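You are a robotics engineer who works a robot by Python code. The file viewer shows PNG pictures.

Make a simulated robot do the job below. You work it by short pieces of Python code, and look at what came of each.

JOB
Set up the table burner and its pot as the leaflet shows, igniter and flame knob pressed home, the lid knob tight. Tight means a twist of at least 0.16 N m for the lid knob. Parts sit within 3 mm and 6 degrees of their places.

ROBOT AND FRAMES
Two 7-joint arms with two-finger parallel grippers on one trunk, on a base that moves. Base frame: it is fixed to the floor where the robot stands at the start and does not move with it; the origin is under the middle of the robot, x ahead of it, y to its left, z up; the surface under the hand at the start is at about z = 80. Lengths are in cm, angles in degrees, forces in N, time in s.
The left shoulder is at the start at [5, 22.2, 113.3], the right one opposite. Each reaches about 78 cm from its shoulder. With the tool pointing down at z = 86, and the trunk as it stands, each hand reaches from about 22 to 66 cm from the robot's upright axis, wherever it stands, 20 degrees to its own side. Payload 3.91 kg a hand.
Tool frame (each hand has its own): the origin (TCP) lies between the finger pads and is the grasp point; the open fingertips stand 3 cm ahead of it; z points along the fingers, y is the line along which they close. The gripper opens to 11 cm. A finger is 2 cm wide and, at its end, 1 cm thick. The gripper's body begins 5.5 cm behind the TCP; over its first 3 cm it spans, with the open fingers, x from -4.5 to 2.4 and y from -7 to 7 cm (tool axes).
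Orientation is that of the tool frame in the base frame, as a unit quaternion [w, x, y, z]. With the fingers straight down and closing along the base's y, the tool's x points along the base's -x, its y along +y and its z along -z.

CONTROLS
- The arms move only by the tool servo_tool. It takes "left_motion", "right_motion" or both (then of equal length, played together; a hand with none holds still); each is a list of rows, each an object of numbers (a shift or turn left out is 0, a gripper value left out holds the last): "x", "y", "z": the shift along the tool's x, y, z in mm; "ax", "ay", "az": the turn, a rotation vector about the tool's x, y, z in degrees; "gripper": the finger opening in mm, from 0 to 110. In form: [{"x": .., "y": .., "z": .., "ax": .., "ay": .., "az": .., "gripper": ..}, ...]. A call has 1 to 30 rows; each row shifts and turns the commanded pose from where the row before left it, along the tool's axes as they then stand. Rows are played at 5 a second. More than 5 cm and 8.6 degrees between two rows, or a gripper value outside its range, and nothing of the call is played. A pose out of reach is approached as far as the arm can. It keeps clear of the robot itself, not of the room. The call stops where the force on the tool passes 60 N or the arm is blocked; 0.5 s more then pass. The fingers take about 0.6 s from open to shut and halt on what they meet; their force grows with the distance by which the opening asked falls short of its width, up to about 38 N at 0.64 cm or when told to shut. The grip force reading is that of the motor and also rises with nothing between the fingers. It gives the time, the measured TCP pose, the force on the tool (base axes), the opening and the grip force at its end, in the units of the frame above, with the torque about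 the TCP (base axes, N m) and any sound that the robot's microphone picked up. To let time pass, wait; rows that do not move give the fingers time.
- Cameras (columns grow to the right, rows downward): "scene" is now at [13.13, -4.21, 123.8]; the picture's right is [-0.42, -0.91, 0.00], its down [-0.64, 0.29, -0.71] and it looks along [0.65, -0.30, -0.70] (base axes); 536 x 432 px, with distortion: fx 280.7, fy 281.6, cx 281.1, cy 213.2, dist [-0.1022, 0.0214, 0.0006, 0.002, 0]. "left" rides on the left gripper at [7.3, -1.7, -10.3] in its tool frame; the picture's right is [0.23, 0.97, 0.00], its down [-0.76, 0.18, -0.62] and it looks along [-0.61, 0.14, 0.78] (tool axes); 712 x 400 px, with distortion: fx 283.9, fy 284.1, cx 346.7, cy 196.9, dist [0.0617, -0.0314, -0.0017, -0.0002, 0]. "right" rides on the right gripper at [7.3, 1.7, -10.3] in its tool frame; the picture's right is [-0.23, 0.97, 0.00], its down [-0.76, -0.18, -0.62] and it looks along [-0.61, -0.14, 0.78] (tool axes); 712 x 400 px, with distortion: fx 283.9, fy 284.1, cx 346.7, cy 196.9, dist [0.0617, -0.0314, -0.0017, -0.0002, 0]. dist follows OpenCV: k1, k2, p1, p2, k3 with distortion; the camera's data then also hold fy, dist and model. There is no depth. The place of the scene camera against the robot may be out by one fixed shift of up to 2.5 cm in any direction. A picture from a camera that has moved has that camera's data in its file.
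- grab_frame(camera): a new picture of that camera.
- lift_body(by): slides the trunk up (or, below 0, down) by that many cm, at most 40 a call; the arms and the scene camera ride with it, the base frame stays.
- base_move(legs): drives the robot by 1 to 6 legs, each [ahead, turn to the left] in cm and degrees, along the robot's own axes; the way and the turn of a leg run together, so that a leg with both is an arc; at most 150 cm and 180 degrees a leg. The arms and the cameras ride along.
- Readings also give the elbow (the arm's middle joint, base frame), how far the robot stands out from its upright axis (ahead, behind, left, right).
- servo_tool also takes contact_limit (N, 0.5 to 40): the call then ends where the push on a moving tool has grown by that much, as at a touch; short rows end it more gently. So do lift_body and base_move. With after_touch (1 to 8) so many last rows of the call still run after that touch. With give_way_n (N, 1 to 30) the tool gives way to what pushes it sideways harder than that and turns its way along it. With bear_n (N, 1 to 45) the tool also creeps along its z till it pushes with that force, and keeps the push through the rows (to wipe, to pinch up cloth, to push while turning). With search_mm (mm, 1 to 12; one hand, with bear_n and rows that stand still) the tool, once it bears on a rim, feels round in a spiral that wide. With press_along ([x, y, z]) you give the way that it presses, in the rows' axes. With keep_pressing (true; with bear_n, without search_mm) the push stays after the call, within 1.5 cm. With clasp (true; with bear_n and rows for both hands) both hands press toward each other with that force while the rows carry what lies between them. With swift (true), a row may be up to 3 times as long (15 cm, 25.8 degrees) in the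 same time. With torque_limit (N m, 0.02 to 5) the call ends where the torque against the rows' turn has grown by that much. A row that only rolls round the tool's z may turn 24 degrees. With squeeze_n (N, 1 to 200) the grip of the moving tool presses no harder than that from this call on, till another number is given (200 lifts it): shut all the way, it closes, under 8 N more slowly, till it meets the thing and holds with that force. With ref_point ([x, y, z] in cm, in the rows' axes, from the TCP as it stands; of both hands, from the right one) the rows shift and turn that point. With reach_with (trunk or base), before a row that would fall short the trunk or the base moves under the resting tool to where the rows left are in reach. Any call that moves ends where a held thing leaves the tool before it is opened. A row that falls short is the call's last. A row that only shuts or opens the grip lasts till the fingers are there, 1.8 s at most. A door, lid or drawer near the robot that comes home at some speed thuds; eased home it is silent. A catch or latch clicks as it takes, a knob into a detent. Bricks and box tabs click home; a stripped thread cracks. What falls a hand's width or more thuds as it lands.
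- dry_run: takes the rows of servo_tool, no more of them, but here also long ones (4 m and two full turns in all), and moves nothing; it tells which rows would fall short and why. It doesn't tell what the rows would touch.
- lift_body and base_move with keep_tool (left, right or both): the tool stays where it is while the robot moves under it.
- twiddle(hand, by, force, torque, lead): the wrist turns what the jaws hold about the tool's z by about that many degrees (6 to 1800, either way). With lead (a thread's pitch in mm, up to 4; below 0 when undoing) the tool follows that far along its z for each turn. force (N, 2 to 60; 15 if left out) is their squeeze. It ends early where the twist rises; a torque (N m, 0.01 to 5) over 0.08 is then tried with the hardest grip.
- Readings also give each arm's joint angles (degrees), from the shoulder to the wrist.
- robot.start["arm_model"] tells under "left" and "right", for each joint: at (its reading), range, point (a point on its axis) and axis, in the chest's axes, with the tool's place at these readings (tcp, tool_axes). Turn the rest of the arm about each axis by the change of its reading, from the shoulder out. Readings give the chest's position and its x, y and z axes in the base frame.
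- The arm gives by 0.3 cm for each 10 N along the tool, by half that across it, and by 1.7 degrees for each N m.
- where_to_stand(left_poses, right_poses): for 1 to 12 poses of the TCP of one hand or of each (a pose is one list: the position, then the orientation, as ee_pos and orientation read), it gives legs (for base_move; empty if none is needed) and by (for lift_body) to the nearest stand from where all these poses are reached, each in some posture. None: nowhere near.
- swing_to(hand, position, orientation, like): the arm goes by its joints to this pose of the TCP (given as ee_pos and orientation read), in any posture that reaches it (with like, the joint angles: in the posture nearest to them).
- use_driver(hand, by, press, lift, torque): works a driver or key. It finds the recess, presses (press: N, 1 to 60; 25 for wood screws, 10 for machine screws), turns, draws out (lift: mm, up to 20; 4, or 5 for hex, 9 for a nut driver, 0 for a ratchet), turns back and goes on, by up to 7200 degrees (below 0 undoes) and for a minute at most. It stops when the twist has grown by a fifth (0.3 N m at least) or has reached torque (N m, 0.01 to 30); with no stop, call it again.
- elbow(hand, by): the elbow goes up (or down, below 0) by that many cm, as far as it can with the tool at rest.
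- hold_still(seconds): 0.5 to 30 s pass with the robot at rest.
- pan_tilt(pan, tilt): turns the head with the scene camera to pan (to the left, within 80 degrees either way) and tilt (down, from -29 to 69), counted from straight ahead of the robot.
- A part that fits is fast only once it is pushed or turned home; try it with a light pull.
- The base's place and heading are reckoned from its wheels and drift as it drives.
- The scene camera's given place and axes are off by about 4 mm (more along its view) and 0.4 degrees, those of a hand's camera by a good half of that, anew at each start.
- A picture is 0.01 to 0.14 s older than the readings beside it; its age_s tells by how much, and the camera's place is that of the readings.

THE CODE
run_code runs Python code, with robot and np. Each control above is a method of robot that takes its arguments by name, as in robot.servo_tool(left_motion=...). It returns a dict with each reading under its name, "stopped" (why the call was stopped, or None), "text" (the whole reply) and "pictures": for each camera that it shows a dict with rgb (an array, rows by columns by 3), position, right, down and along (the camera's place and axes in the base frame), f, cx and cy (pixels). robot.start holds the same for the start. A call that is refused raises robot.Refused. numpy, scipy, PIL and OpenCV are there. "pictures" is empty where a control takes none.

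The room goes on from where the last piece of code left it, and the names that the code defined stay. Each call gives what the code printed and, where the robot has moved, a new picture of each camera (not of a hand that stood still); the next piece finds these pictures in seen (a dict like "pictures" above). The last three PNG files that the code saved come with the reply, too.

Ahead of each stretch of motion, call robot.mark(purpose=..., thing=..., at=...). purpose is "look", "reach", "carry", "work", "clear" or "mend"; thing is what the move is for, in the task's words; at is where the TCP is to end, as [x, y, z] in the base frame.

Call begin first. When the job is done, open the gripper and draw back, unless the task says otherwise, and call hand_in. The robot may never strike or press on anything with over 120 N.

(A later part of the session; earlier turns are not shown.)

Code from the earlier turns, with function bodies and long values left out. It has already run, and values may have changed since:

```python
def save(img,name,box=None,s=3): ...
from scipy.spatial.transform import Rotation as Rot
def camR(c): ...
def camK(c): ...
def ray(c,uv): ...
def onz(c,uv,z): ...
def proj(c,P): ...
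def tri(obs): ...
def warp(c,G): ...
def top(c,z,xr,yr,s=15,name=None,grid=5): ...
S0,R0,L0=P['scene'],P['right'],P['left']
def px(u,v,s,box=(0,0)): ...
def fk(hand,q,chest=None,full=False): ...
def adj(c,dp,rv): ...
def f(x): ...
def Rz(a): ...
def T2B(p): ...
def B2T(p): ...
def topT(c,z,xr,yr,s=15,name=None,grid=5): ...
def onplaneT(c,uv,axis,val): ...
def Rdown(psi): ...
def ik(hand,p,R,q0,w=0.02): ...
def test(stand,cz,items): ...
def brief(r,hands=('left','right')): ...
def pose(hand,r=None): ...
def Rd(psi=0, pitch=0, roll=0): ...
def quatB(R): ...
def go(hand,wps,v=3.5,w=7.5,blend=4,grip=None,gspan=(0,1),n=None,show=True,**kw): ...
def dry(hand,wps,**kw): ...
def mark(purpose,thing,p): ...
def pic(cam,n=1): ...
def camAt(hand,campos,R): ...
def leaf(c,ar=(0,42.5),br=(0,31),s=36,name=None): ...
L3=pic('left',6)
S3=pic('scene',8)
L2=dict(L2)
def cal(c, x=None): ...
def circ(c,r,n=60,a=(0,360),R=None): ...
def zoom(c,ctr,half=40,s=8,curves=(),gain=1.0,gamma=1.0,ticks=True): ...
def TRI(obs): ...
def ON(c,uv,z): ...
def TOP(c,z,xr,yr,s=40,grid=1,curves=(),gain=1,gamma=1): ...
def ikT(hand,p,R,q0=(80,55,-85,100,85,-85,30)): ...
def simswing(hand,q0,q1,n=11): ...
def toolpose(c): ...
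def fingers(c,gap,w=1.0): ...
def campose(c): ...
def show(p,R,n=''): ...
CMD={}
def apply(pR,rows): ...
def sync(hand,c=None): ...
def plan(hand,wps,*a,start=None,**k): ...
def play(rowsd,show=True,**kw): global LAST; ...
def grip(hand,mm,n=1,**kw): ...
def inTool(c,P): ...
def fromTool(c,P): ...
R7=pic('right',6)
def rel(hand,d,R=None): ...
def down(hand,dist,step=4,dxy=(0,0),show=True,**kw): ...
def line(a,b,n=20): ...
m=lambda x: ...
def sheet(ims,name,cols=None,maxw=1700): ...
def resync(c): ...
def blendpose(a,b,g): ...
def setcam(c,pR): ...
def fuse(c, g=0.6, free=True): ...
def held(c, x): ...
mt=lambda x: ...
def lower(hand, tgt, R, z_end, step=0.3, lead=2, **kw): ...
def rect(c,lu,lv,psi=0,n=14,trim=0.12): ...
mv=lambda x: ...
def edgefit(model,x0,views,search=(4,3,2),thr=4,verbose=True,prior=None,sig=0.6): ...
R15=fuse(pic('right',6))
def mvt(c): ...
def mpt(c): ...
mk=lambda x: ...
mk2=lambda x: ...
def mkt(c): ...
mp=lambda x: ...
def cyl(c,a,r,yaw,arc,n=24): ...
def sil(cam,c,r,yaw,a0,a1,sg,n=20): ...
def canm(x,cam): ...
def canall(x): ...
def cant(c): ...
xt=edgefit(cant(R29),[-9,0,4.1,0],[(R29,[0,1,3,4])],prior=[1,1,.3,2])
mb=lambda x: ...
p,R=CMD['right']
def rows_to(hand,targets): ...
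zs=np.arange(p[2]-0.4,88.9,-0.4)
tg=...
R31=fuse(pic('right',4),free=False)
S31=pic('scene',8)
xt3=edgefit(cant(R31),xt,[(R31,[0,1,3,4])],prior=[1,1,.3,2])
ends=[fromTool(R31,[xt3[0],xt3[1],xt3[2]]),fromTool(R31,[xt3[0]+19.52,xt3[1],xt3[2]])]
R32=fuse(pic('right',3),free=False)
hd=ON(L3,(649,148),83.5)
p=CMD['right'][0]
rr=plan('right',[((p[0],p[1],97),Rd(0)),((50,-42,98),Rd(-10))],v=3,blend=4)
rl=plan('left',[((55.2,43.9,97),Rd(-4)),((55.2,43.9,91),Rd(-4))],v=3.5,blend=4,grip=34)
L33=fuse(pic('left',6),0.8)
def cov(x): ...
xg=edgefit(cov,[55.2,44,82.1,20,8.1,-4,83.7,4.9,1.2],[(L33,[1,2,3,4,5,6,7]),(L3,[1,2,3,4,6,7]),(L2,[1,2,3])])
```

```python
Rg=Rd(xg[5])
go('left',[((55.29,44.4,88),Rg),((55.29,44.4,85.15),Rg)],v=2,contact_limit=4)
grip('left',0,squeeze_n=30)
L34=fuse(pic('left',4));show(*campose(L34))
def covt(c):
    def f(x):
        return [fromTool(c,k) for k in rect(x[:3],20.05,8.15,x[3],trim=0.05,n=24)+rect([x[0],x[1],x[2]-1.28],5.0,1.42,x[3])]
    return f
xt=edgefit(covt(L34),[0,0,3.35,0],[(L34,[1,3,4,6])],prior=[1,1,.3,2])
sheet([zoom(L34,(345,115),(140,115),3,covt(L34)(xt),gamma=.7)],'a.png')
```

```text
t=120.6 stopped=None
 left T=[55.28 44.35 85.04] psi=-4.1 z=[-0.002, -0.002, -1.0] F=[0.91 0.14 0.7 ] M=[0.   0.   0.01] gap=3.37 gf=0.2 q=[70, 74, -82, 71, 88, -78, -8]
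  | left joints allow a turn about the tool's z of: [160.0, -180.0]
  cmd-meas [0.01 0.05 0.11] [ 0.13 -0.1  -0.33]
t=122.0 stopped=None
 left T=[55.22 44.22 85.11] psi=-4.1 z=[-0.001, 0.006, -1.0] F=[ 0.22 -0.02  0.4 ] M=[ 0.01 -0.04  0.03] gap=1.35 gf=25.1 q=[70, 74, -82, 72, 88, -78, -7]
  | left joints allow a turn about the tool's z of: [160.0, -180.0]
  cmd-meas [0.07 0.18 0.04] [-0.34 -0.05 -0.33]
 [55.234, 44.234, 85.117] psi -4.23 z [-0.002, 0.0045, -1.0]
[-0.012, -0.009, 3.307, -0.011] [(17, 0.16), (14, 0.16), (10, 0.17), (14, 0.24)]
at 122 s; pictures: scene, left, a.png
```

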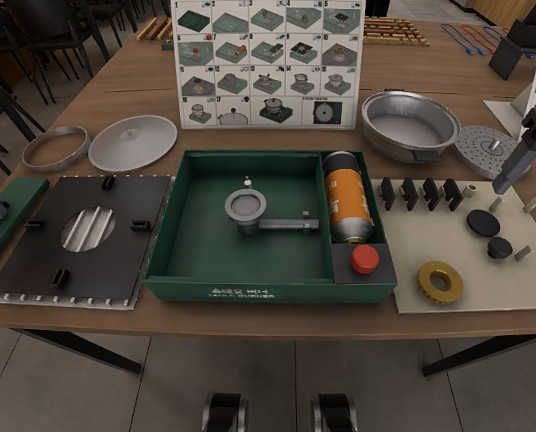

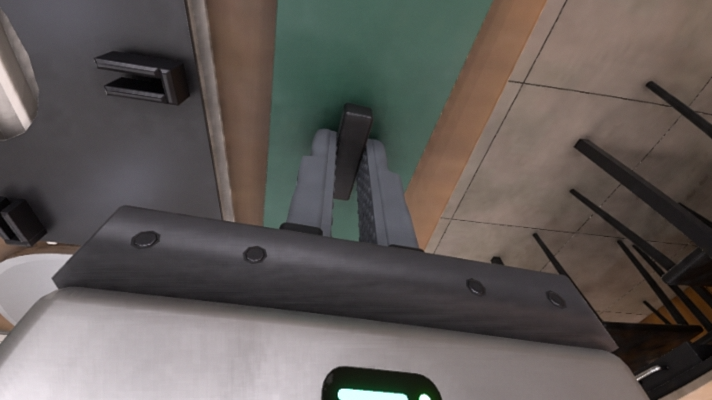

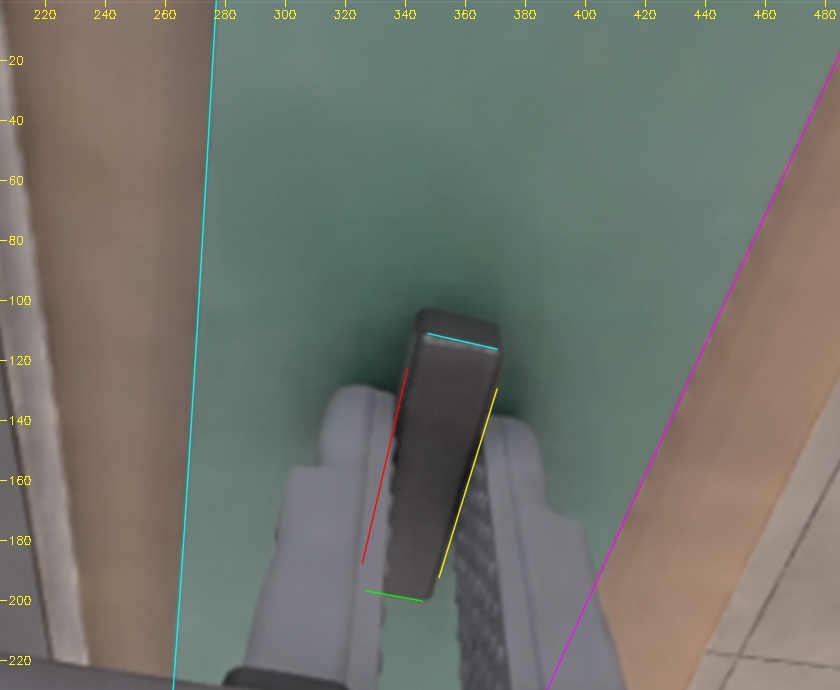

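```python
mark('carry','cartridge cover',(57.1,-20.65,91.6))
p=CMD['left'][0]
wps=[((p[0],p[1],96.5),None),((57.15,-20.65,96.5),Rd(0.2)),((57.15,-20.65,93.6),Rd(0.2))]
go('left',wps,v=4.3,blend=4)
L35=fuse(pic('left',6),0.8);R35=fuse(pic('right',4),free=False);S35=pic('scene',8);show(*campose(L35))
xt=edgefit(covt(L35),xt,[(L35,[1,3,4,6])],prior=[1,1,.3,2]);print(fromTool(L35,xt[:3]))
cv_=covt(L35)(xt)
sheet([zoom(L35,(345,115),(140,115),3,cv_,gamma=.7),zoom(R35,(620,115),(92,115),3,cv_,gamma=.7),TOP(L35,87.05,(50,70),(-28,-2),s=32,gamma=.7),zoom(S35,(355,205),(84,69),5,cv_,gamma=.7)],'a.png',2)
```

```text
t=126.5 stopped=None
 left T=[ 57.19 -20.74  93.73] psi=0.3 z=[0.009, -0.002, -1.0] F=[ 0.66 -0.6  -1.4 ] M=[ 0.01 -0.01  0.  ] gap=1.35 gf=25.2 q=[86, -8, -85, 66, 84, -93, 74]
  | left joints allow a turn about the tool's z of: [240.0, -100.0]
  cmd-meas [-0.05  0.09 -0.13] [ 0.14  0.49 -0.13]
 [57.174, -20.735, 93.712] psi 0.27 z [0.0077, -0.0015, -1.0]
[-0.009, -0.017, 3.293, 0.039] [(16, 0.14), (13, 0.35), (10, 0.11), (14, 0.19)]
[ 57.21 -20.76  90.42]
at 127 s; pictures: scene, left, a.png
```

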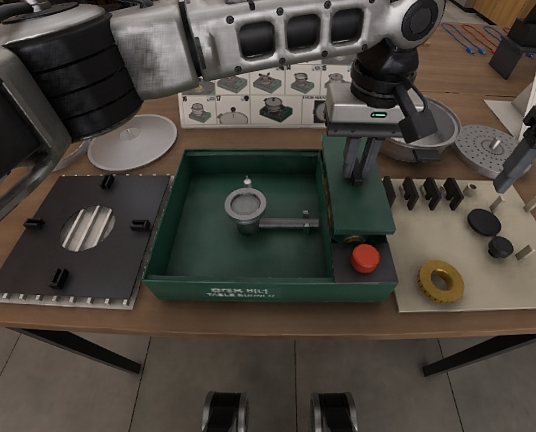

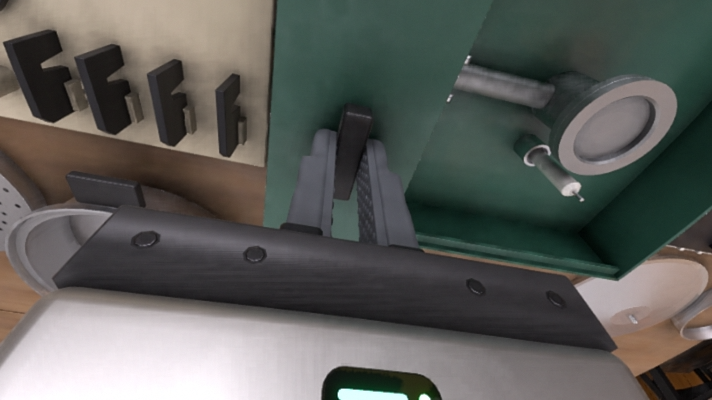

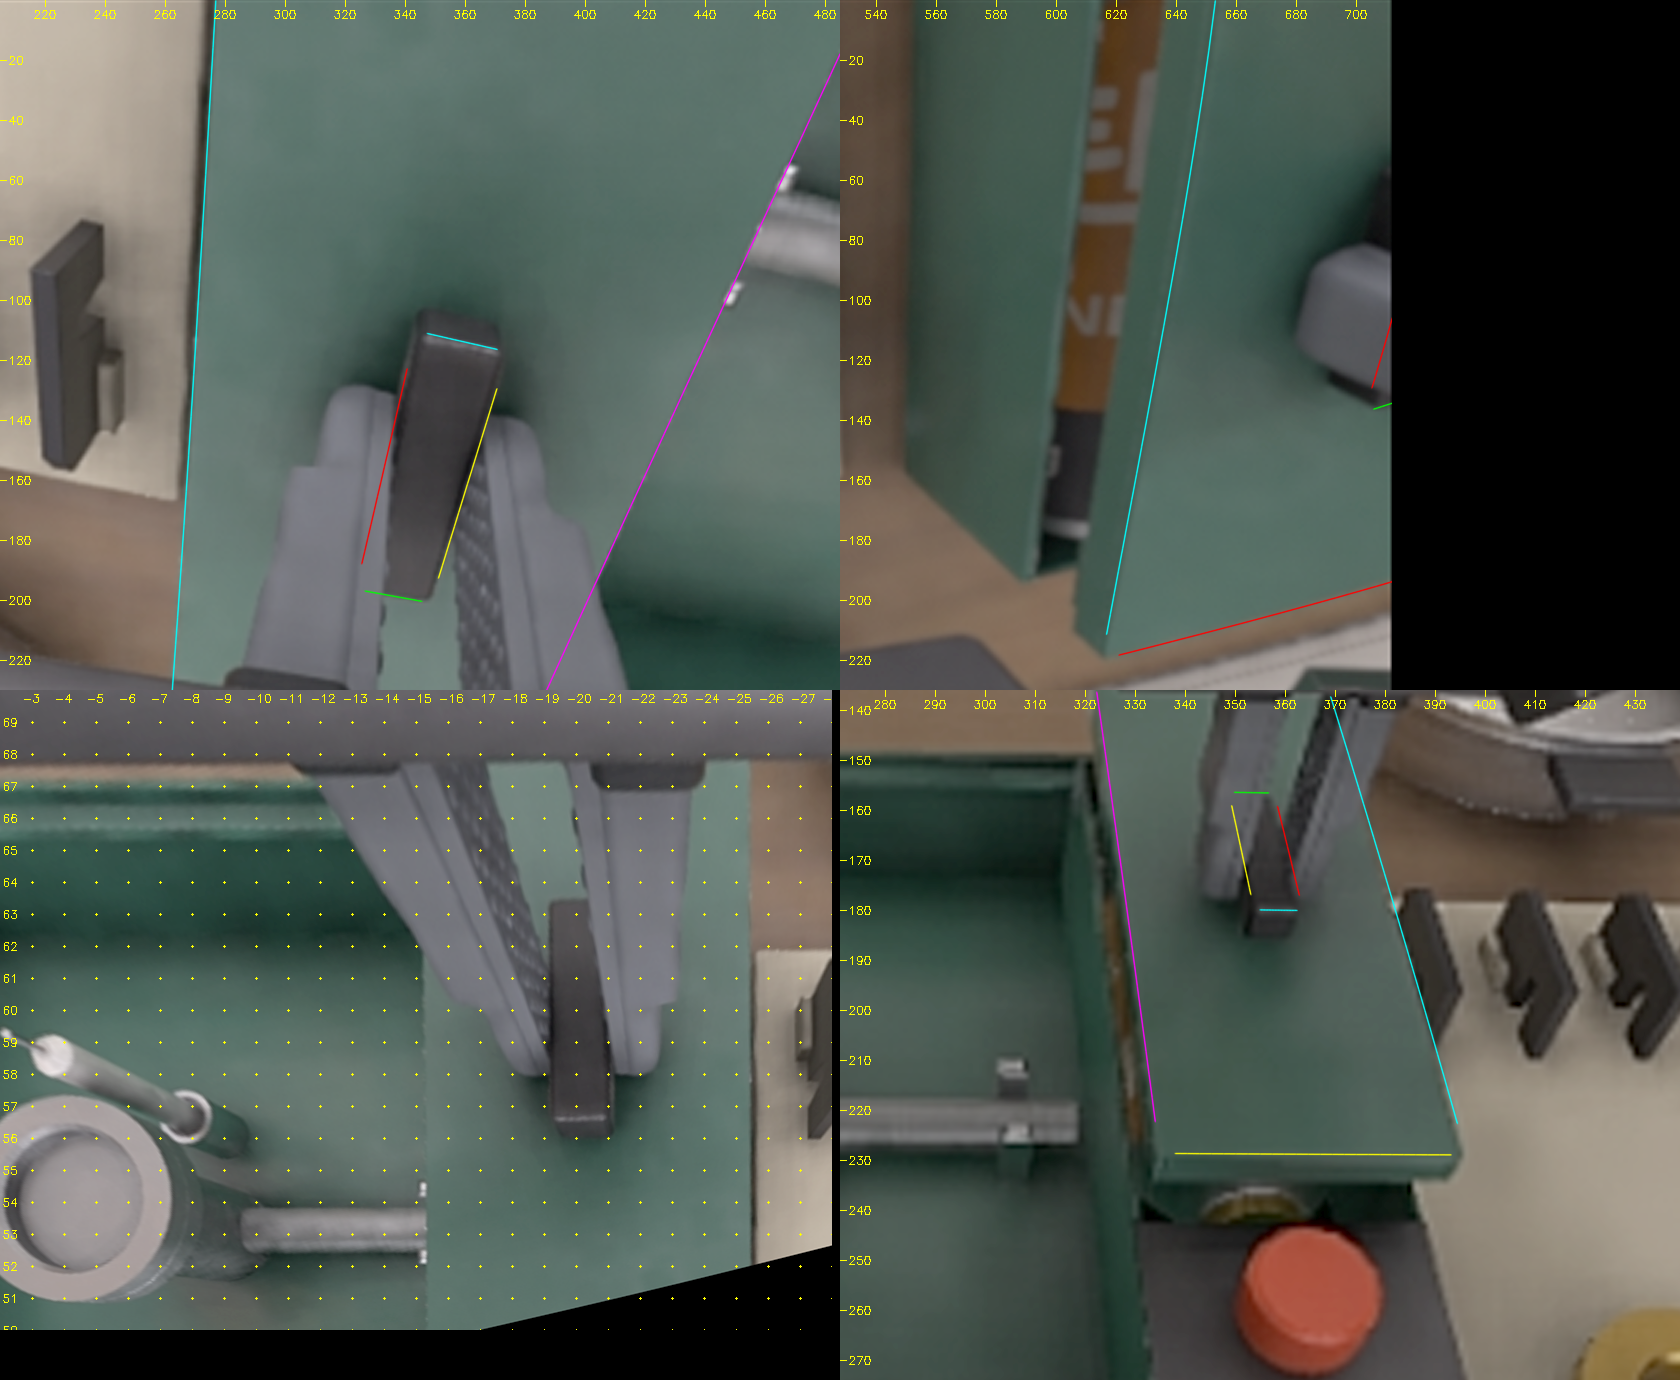

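```python
p,R=CMD['left'];show(p,R)
lower('left',(p[0]-0.05,p[1]+0.08),Rd(0.2),90.9,step=0.25,contact_limit=4)
L36=fuse(pic('left',4),free=False);R36=fuse(pic('right',4),free=False);S36=pic('scene',8);show(*campose(L36))
sheet([zoom(R36,(620,115),(92,115),3,gamma=.7),zoom(S36,(355,205),(84,69),5,gamma=.7)],'a.png',2)
```

```text
[57.17, -20.726, 93.7] psi 0.26 z [0.0068, -0.0013, -1.0]
t=129.2 stopped=stopped in row 11 (left hand): the force on the tool changed by as much as was asked; the commanded pose now lies on the row's line, as far along as the tool got
 left T=[ 57.06 -20.43  91.65] psi=0.4 z=[0.001, -0.004, -1.0] F=[0.62 0.35 0.4 ] M=[ 0.06 -0.04  0.  ] gap=1.35 gf=24.2 q=[84, -8, -87, 66, 83, -91, 74]
  | left joints allow a turn about the tool's z of: [240.0, -100.0]
  | stopped in row 11 (left hand): the force on the tool changed by as much as was asked; the commanded pose now lies on the row's line, as far along as the tool got
  cmd-meas [0. 0. 0.] [0. 0. 0.]
 [57.076, -20.556, 91.715] psi 0.31 z [-0.0003, -0.0018, -1.0]
at 129 s; pictures: scene, left, a.png
```

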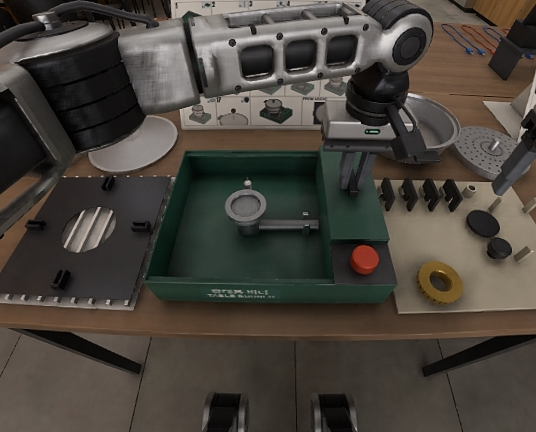

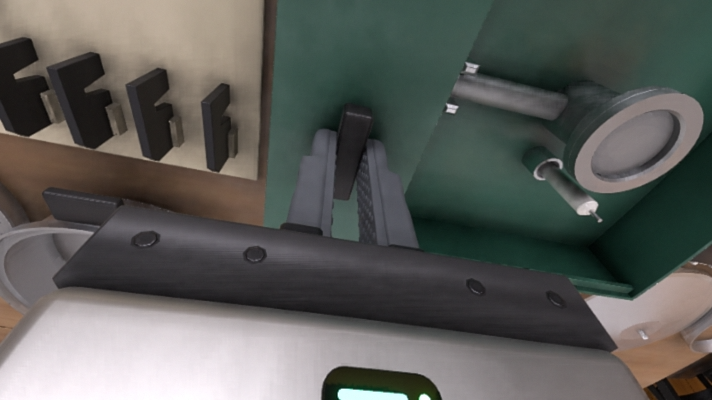

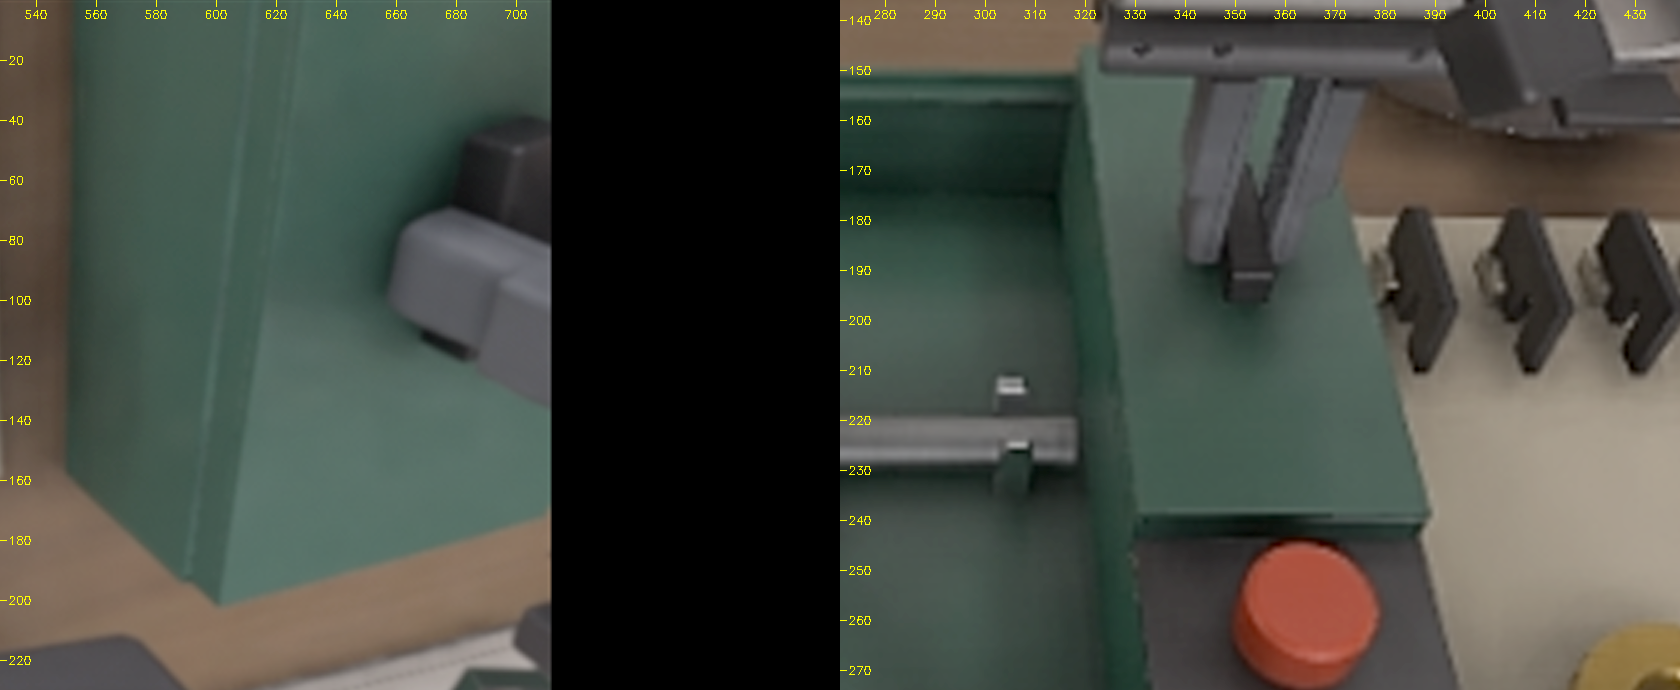

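```python
h0=TRI([(L3,(461,71)),(S3,(88.5,229))]);print(h0)
mh=lambda x:[circ(x[:3],x[3],80)]
xh=edgefit(mh,[*h0[0],5.0],[(L3,None),(L2,None),(S3,None),(L33,None)])
z=xh[2]
sheet([TOP(L3,z,(37,70),(8,40),s=25,gamma=.7),TOP(S3,z,(37,70),(8,40),s=25,gamma=.7),TOP(L33,z,(37,70),(8,40),s=25,gamma=.7),TOP(S36,87.0,(37,70),(-20,12),s=25,gamma=.7)],'a.png',2)
```

```text
(array([52.53, 24.3 , 81.75]), [[-1.8, 0.8], [-0.8, 0.3]])
[52.828, 24.255, 81.587, 4.719] [(63, 1.09), (69, 0.5), (76, 0.33), (26, 0.86)]
at 129 s; pictures: a.png
```

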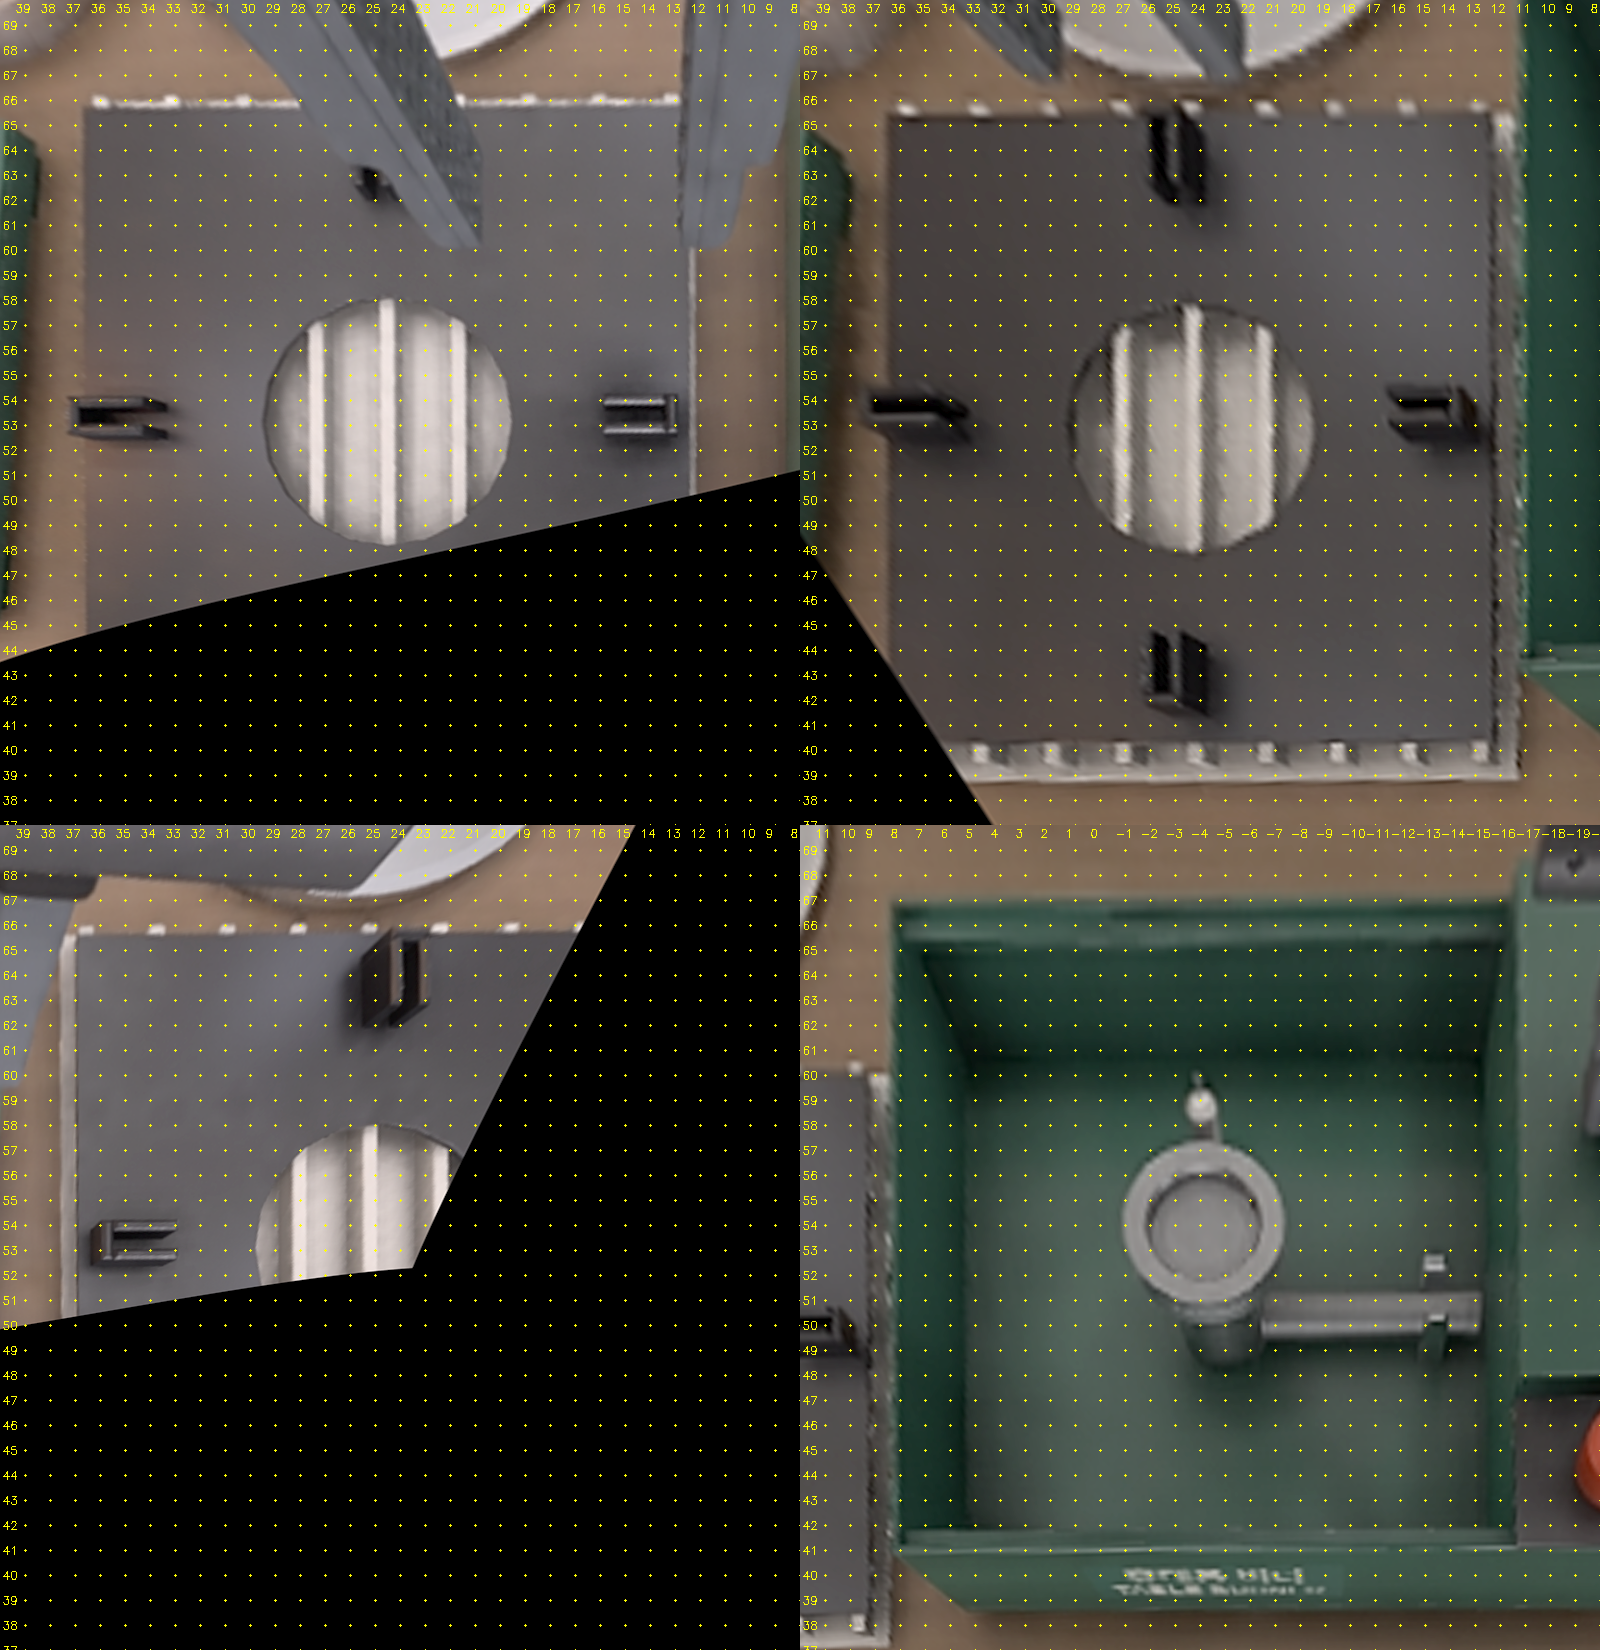

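```python
CMD['left']=campose(L36)
mark('clear','cartridge cover',(57,-20.6,96))
play({'left':[{'gripper':30},{'x':0}]},show=False)
mark('reach','top plate',(53.1,24.65,83.6))
p=CMD['left'][0]
go('left',[((p[0],p[1],96.5),Rd(0)),((53.1,24.65,96.5),Rd(0)),((53.1,24.65,89),Rd(0))],v=4.2,blend=4,grip=69,gspan=(0.3,1))
L37=fuse(pic('left',6),0.8);S37=pic('scene',8);show(*campose(L37))
def plm(x): return rect(x[:3],x[3],x[4],x[5],trim=0.03,n=40)+[circ(x[:3],x[6],80)]
xpl=edgefit(plm,[53.1,24.65,81.3,25.3,24.3,0,5.0],[(L37,[1,3,4]),(L3,[2,3,4]),(L33,[2,3,4]),(L2,[1,2,4]),(S37,[0,1,4])])
sheet([zoom(L37,(356,130),(356,130),2.3,plm(xpl),gamma=.7),zoom(S37,(100,235),(100,73),4,plm(xpl),gamma=.7)],'a.png',1)
```

```text
t=133.6 stopped=None
 left T=[53.37 24.71 89.29] psi=-0.1 z=[-0.001, 0.004, -1.0] F=[-1.06 -0.31 -0.6 ] M=[-0.01  0.02 -0.02] gap=6.94 gf=0.0 q=[76, 71, -83, 108, 84, -85, 36]
  | left joints allow a turn about the tool's z of: [200.0, -130.0]
  cmd-meas [-0.27 -0.06 -0.29] [-0.23 -0.04  0.13]
 [53.294, 24.635, 89.297] psi -0.18 z [-0.0019, 0.0033, -1.0]
[53.165, 24.622, 81.299, 25.597, 24.557, 0.286, 4.938] [(24, 0.2), (30, 0.25), (77, 0.47), (32, 0.17), (34, 0.09), (75, 0.63), (34, 0.23), (24, 0.12), (33, 0.85), (35, 1.33), (40, 0.96), (72, 0.78), (35, 0.27), (40, 0.46), (72, 0.51)]
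at 134 s; pictures: scene, left, a.png
```

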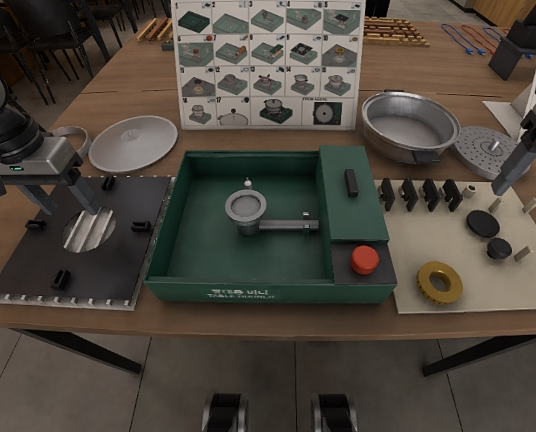

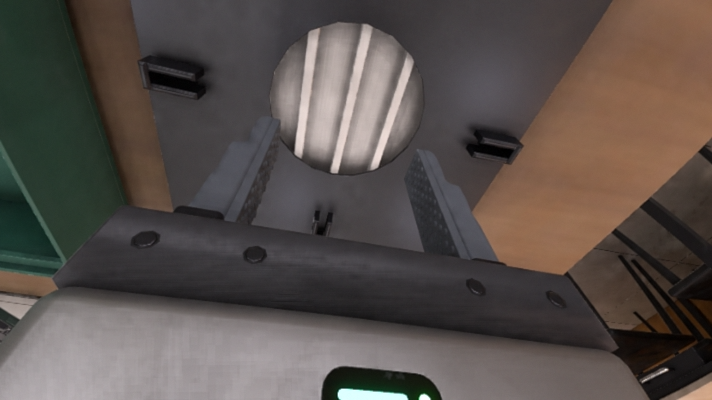

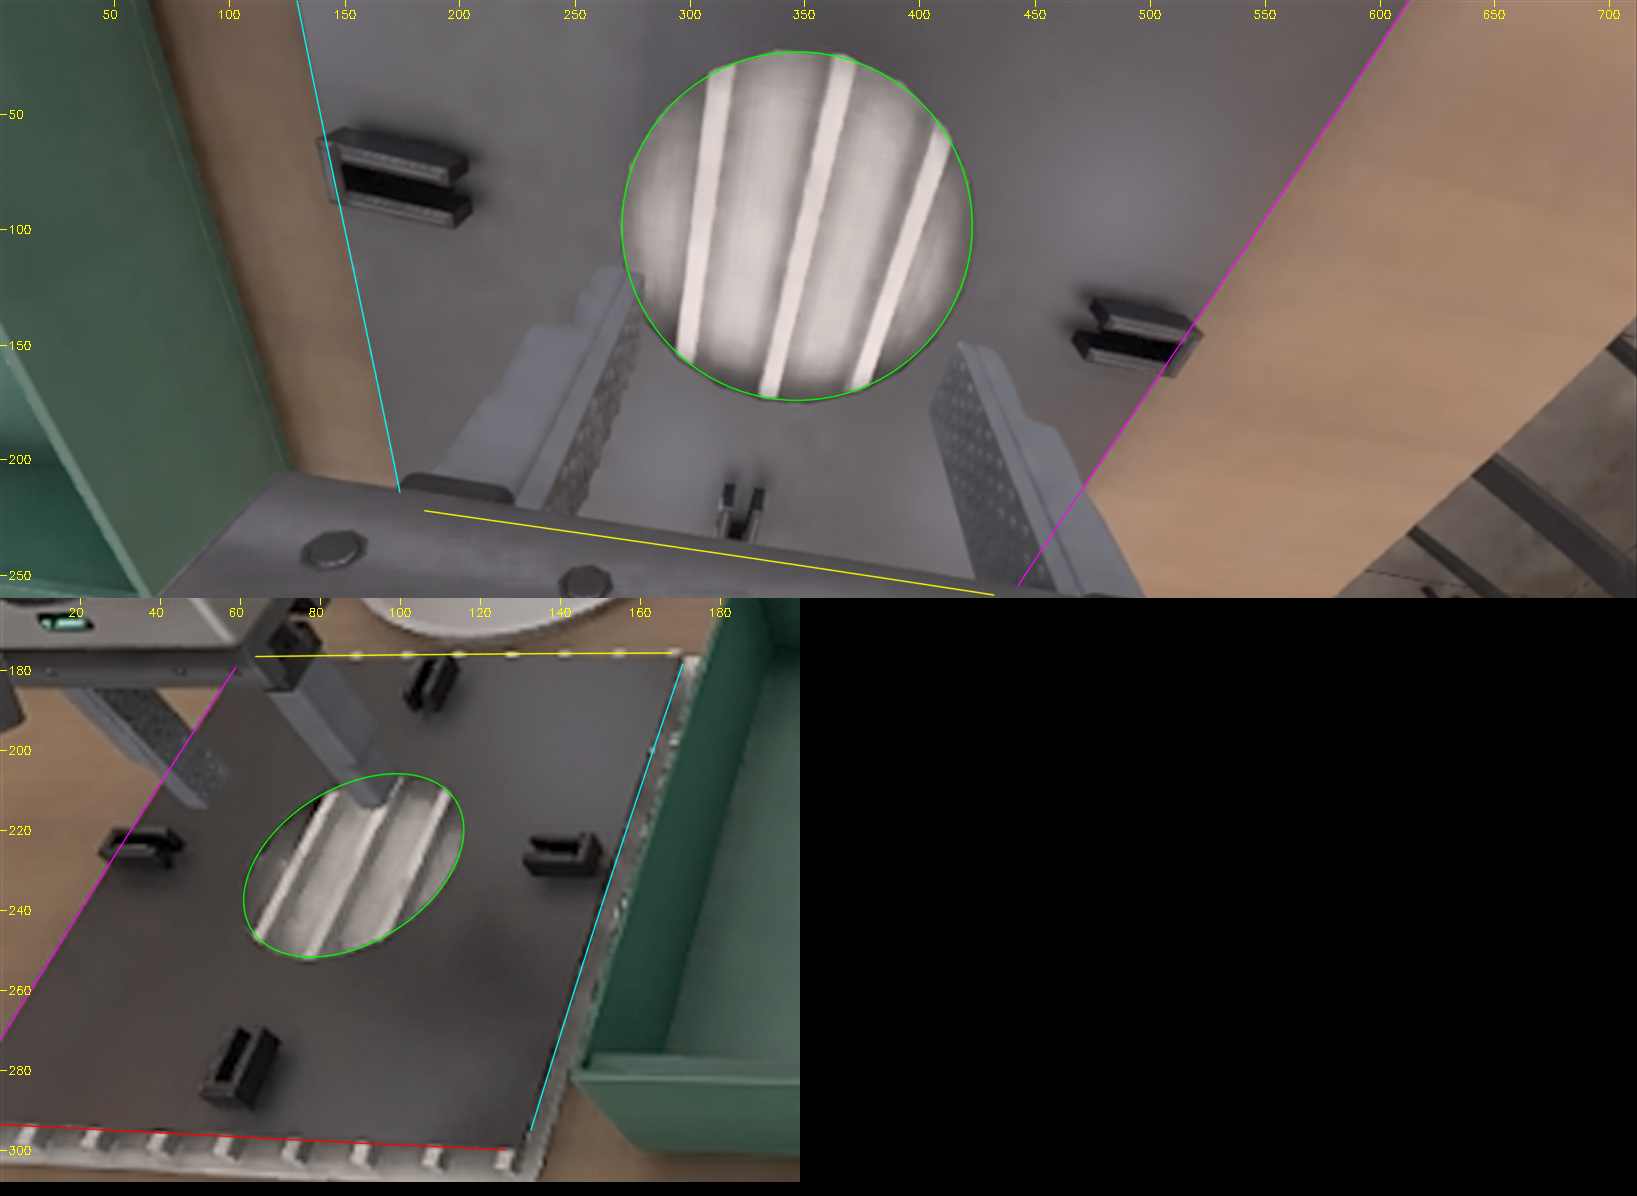

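```python
x37=edgefit(lambda x:plm([x[0],x[1],81.3,25.5,x[2],x[3],x[4]]),[53.165,24.62,24.5,0.2,4.95],[(L37,[1,3,4])])
Rg=Rd(0.1)
go('left',[((x37[0],x37[1],86),Rg),((x37[0],x37[1],83.5),Rg)],v=2,contact_limit=4)
play({'left':[{'gripper':76},{'gripper':80},{'gripper':86},{'x':0},{'x':0},{'x':0}]},squeeze_n=200)
L38=fuse(pic('left',4),free=False)
```

```text
[53.226, 24.636, 24.571, 0.347, 5.004] [(24, 0.29), (30, 0.1), (80, 0.53)]
t=136.3 stopped=None
 left T=[53.18 24.62 83.38] psi=0.2 z=[-0.003, 0.004, -1.0] F=[ 0.34  0.24 -0.1 ] M=[ 0.   -0.03 -0.04] gap=6.94 gf=0.1 q=[69, 69, -86, 105, 79, -77, 37]
  | left joints allow a turn about the tool's z of: [210.0, -130.0]
  cmd-meas [0.05 0.02 0.12] [-0.2  -0.16 -0.11]
t=142.4 stopped=None
 left T=[53.19 24.65 83.38] psi=0.2 z=[-0.003, 0.004, -1.0] F=[-0.31  0.52  0.  ] M=[ 0.04 -0.01 -0.02] gap=8.11 gf=0.0 q=[69, 69, -86, 105, 79, -77, 37]
  | left joints allow a turn about the tool's z of: [210.0, -130.0]
  cmd-meas [ 0.04 -0.02  0.12] [-0.2  -0.16 -0.11]
at 142 s; pictures: scene, left
```

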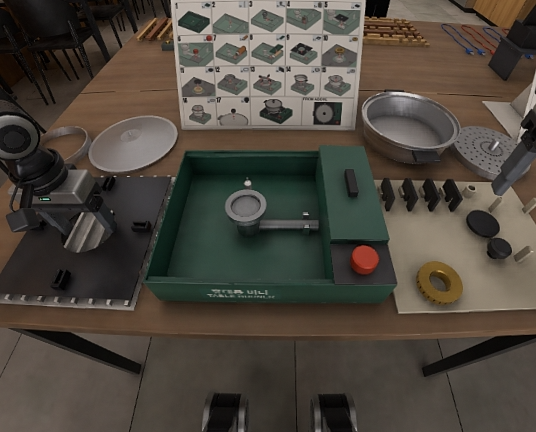

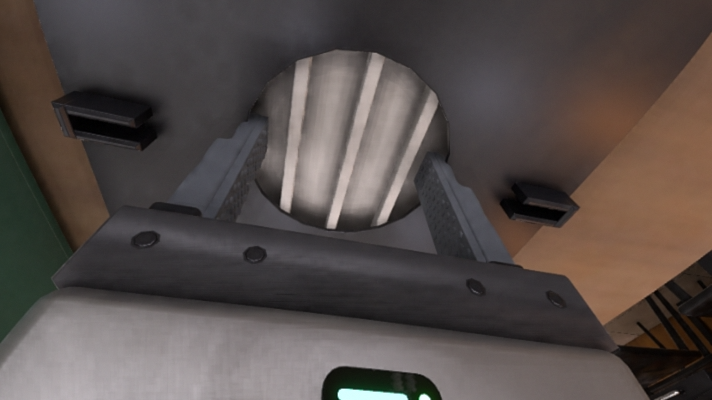

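```python
mark('carry','top plate',(54.2,-4.15,89.2))
play({'left':[{'z':-1,'gripper':92},{'z':-3},{'z':-4},{'z':-3}]+[{'x':0}]*4})
L39=fuse(pic('left',4),free=False);show(*campose(L39))
sheet([zoom(L38,(356,130),(356,130),2.3,gamma=.7),zoom(L39,(356,130),(356,130),2.3,gamma=.7)],'a.png',1)
```

```text
t=144.1 stopped=None
 left T=[53.32 24.57 84.3 ] psi=0.2 z=[-0.003, 0.004, -1.0] F=[ 0.03 -0.63 -4.2 ] M=[ 0.01 -0.03 -0.03] gap=8.34 gf=0.1 q=[70, 69, -85, 105, 79, -79, 37]
  | left joints allow a turn about the tool's z of: [210.0, -130.0]
  cmd-meas [-0.09  0.07  0.3 ] [-0.2  -0.16 -0.11]
 [53.287, 24.562, 84.33] psi 0.26 z [-0.0037, 0.0029, -1.0]
at 148 s; pictures: scene, left, a.png
```

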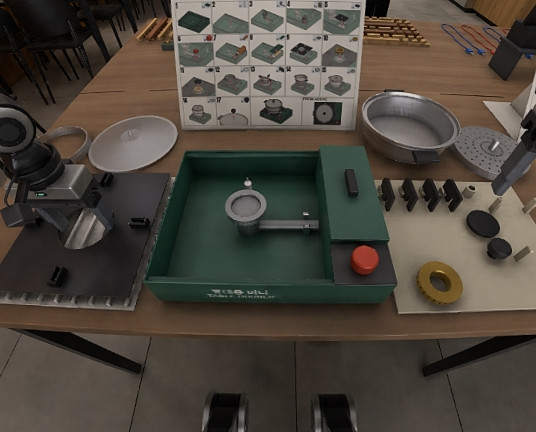

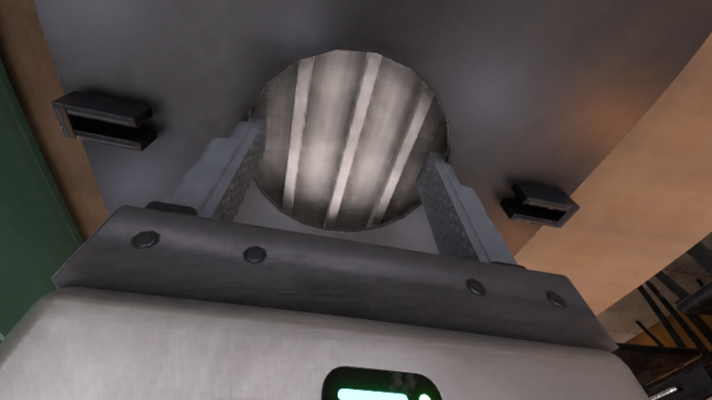

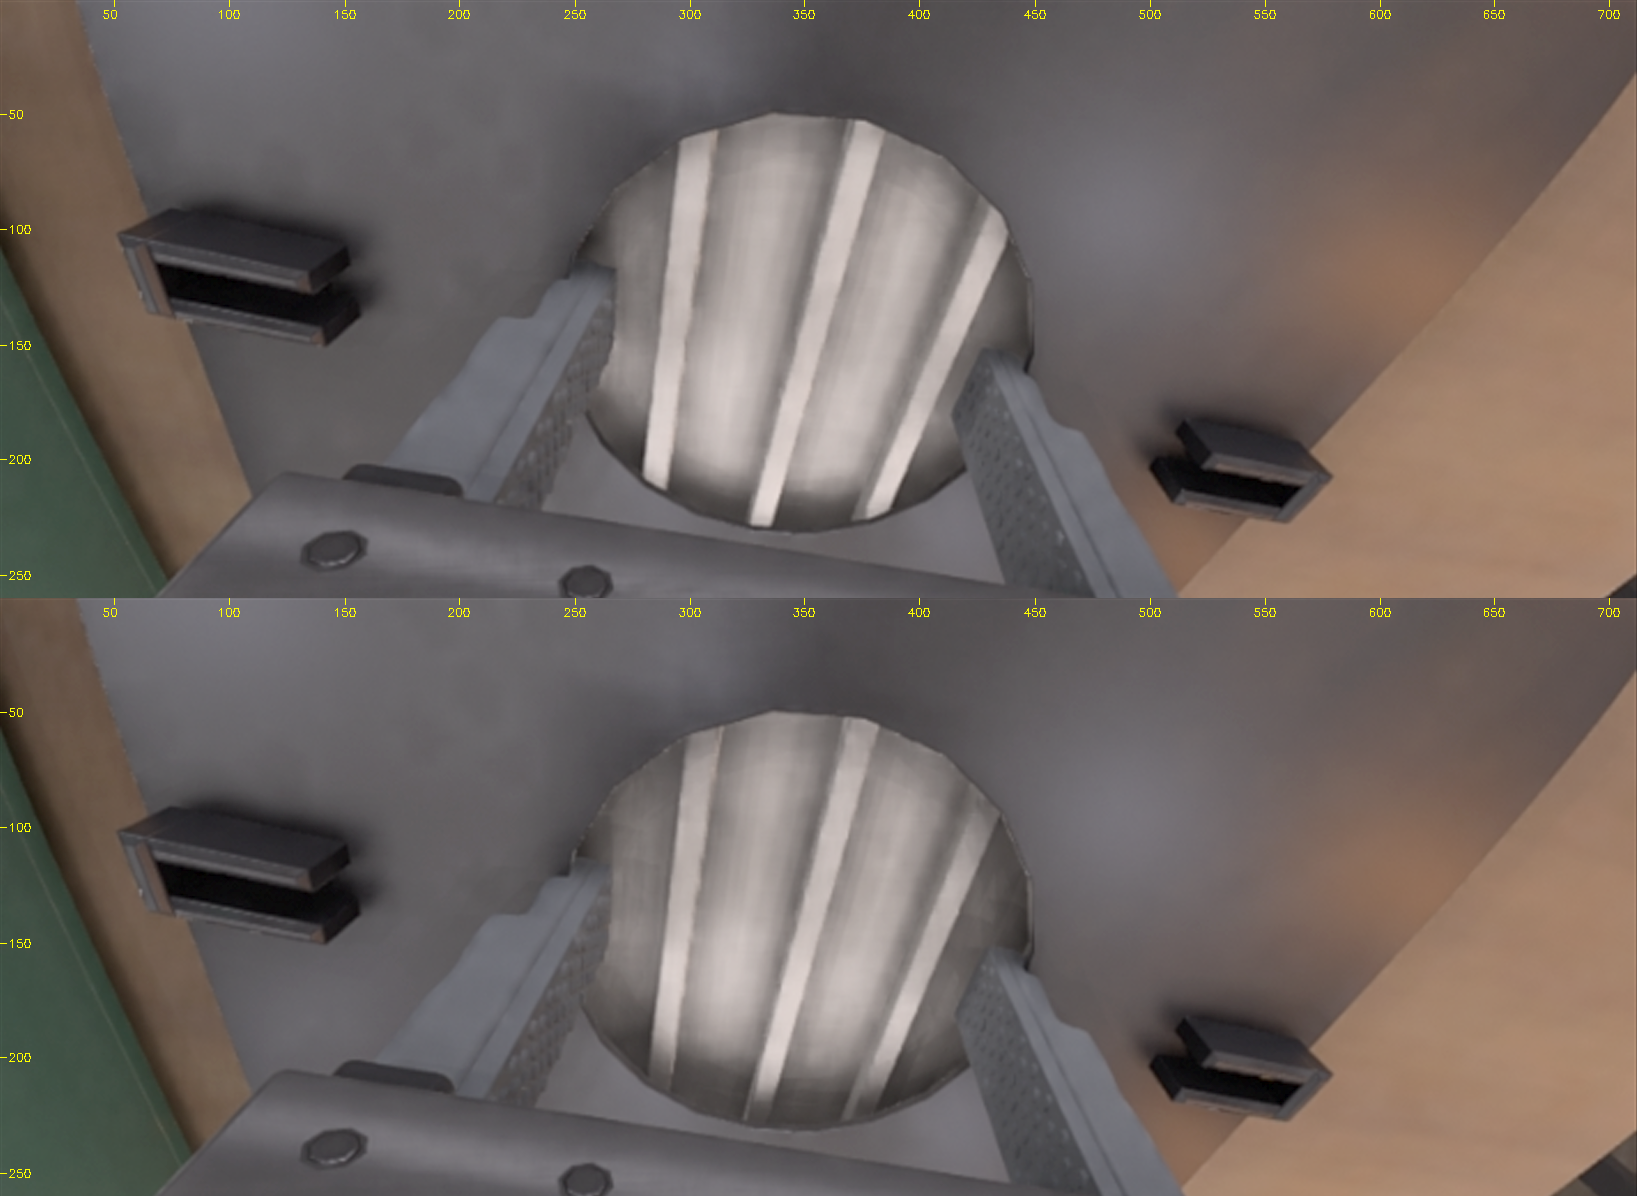

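```python
L40=fuse(pic('left',4),free=False)
def plt_(c):
    def f(x):
        Rr=Rot.from_euler('xyz',[x[4],x[5],x[3]],degrees=True).as_matrix()
        ks=rect((0,0,0),25.5,24.55,0,trim=0.03,n=40)+[circ((0,0,0),5.0,80)]
        return [fromTool(c,k@Rr.T+x[:3]) for k in ks]
    return f
for c in (L38,L39,L40): xt=edgefit(plt_(c),[0,0,2.1,0,0,0],[(c,[1,3,4])],prior=[1,1,1,2,2,2])
def bodym(x):  # outer top edges: front, back, left
    Rr=Rz(x[3]);c=np.array([x[0],x[1],x[2]])
    f=lambda a,b:line(c+Rr@np.array(a),c+Rr@np.array(b),30)
    return [f((-x[4],11,0),(-x[4],-11,0)),f((x[4],11,0),(x[4],-11,0)),f((-12,x[5],0),(12,x[5],0))]
sheet([TOP(L2,87.05,(39,69),(-19,11),s=28,gamma=.7),TOP(R15,87.05,(39,69),(-19,11),s=28,gamma=.7),TOP(R7,87.05,(39,69),(-19,11),s=28,gamma=.7),TOP(L35,87.05,(39,69),(-19,11),s=28,gamma=.7)],'a.png',2)
```

```text
[-0.056, 0.031, 2.039, 0.012, 0.214, -0.374] [(15, 0.09), (22, 0.15), (69, 0.42)]
[-0.066, -0.001, 2.039, -0.011, 0.085, -0.355] [(15, 0.12), (23, 0.1), (76, 0.46)]
[-0.067, -0.005, 2.045, -0.043, 0.058, -0.335] [(15, 0.13), (24, 0.11), (75, 0.43)]
at 152 s; pictures: a.png
```

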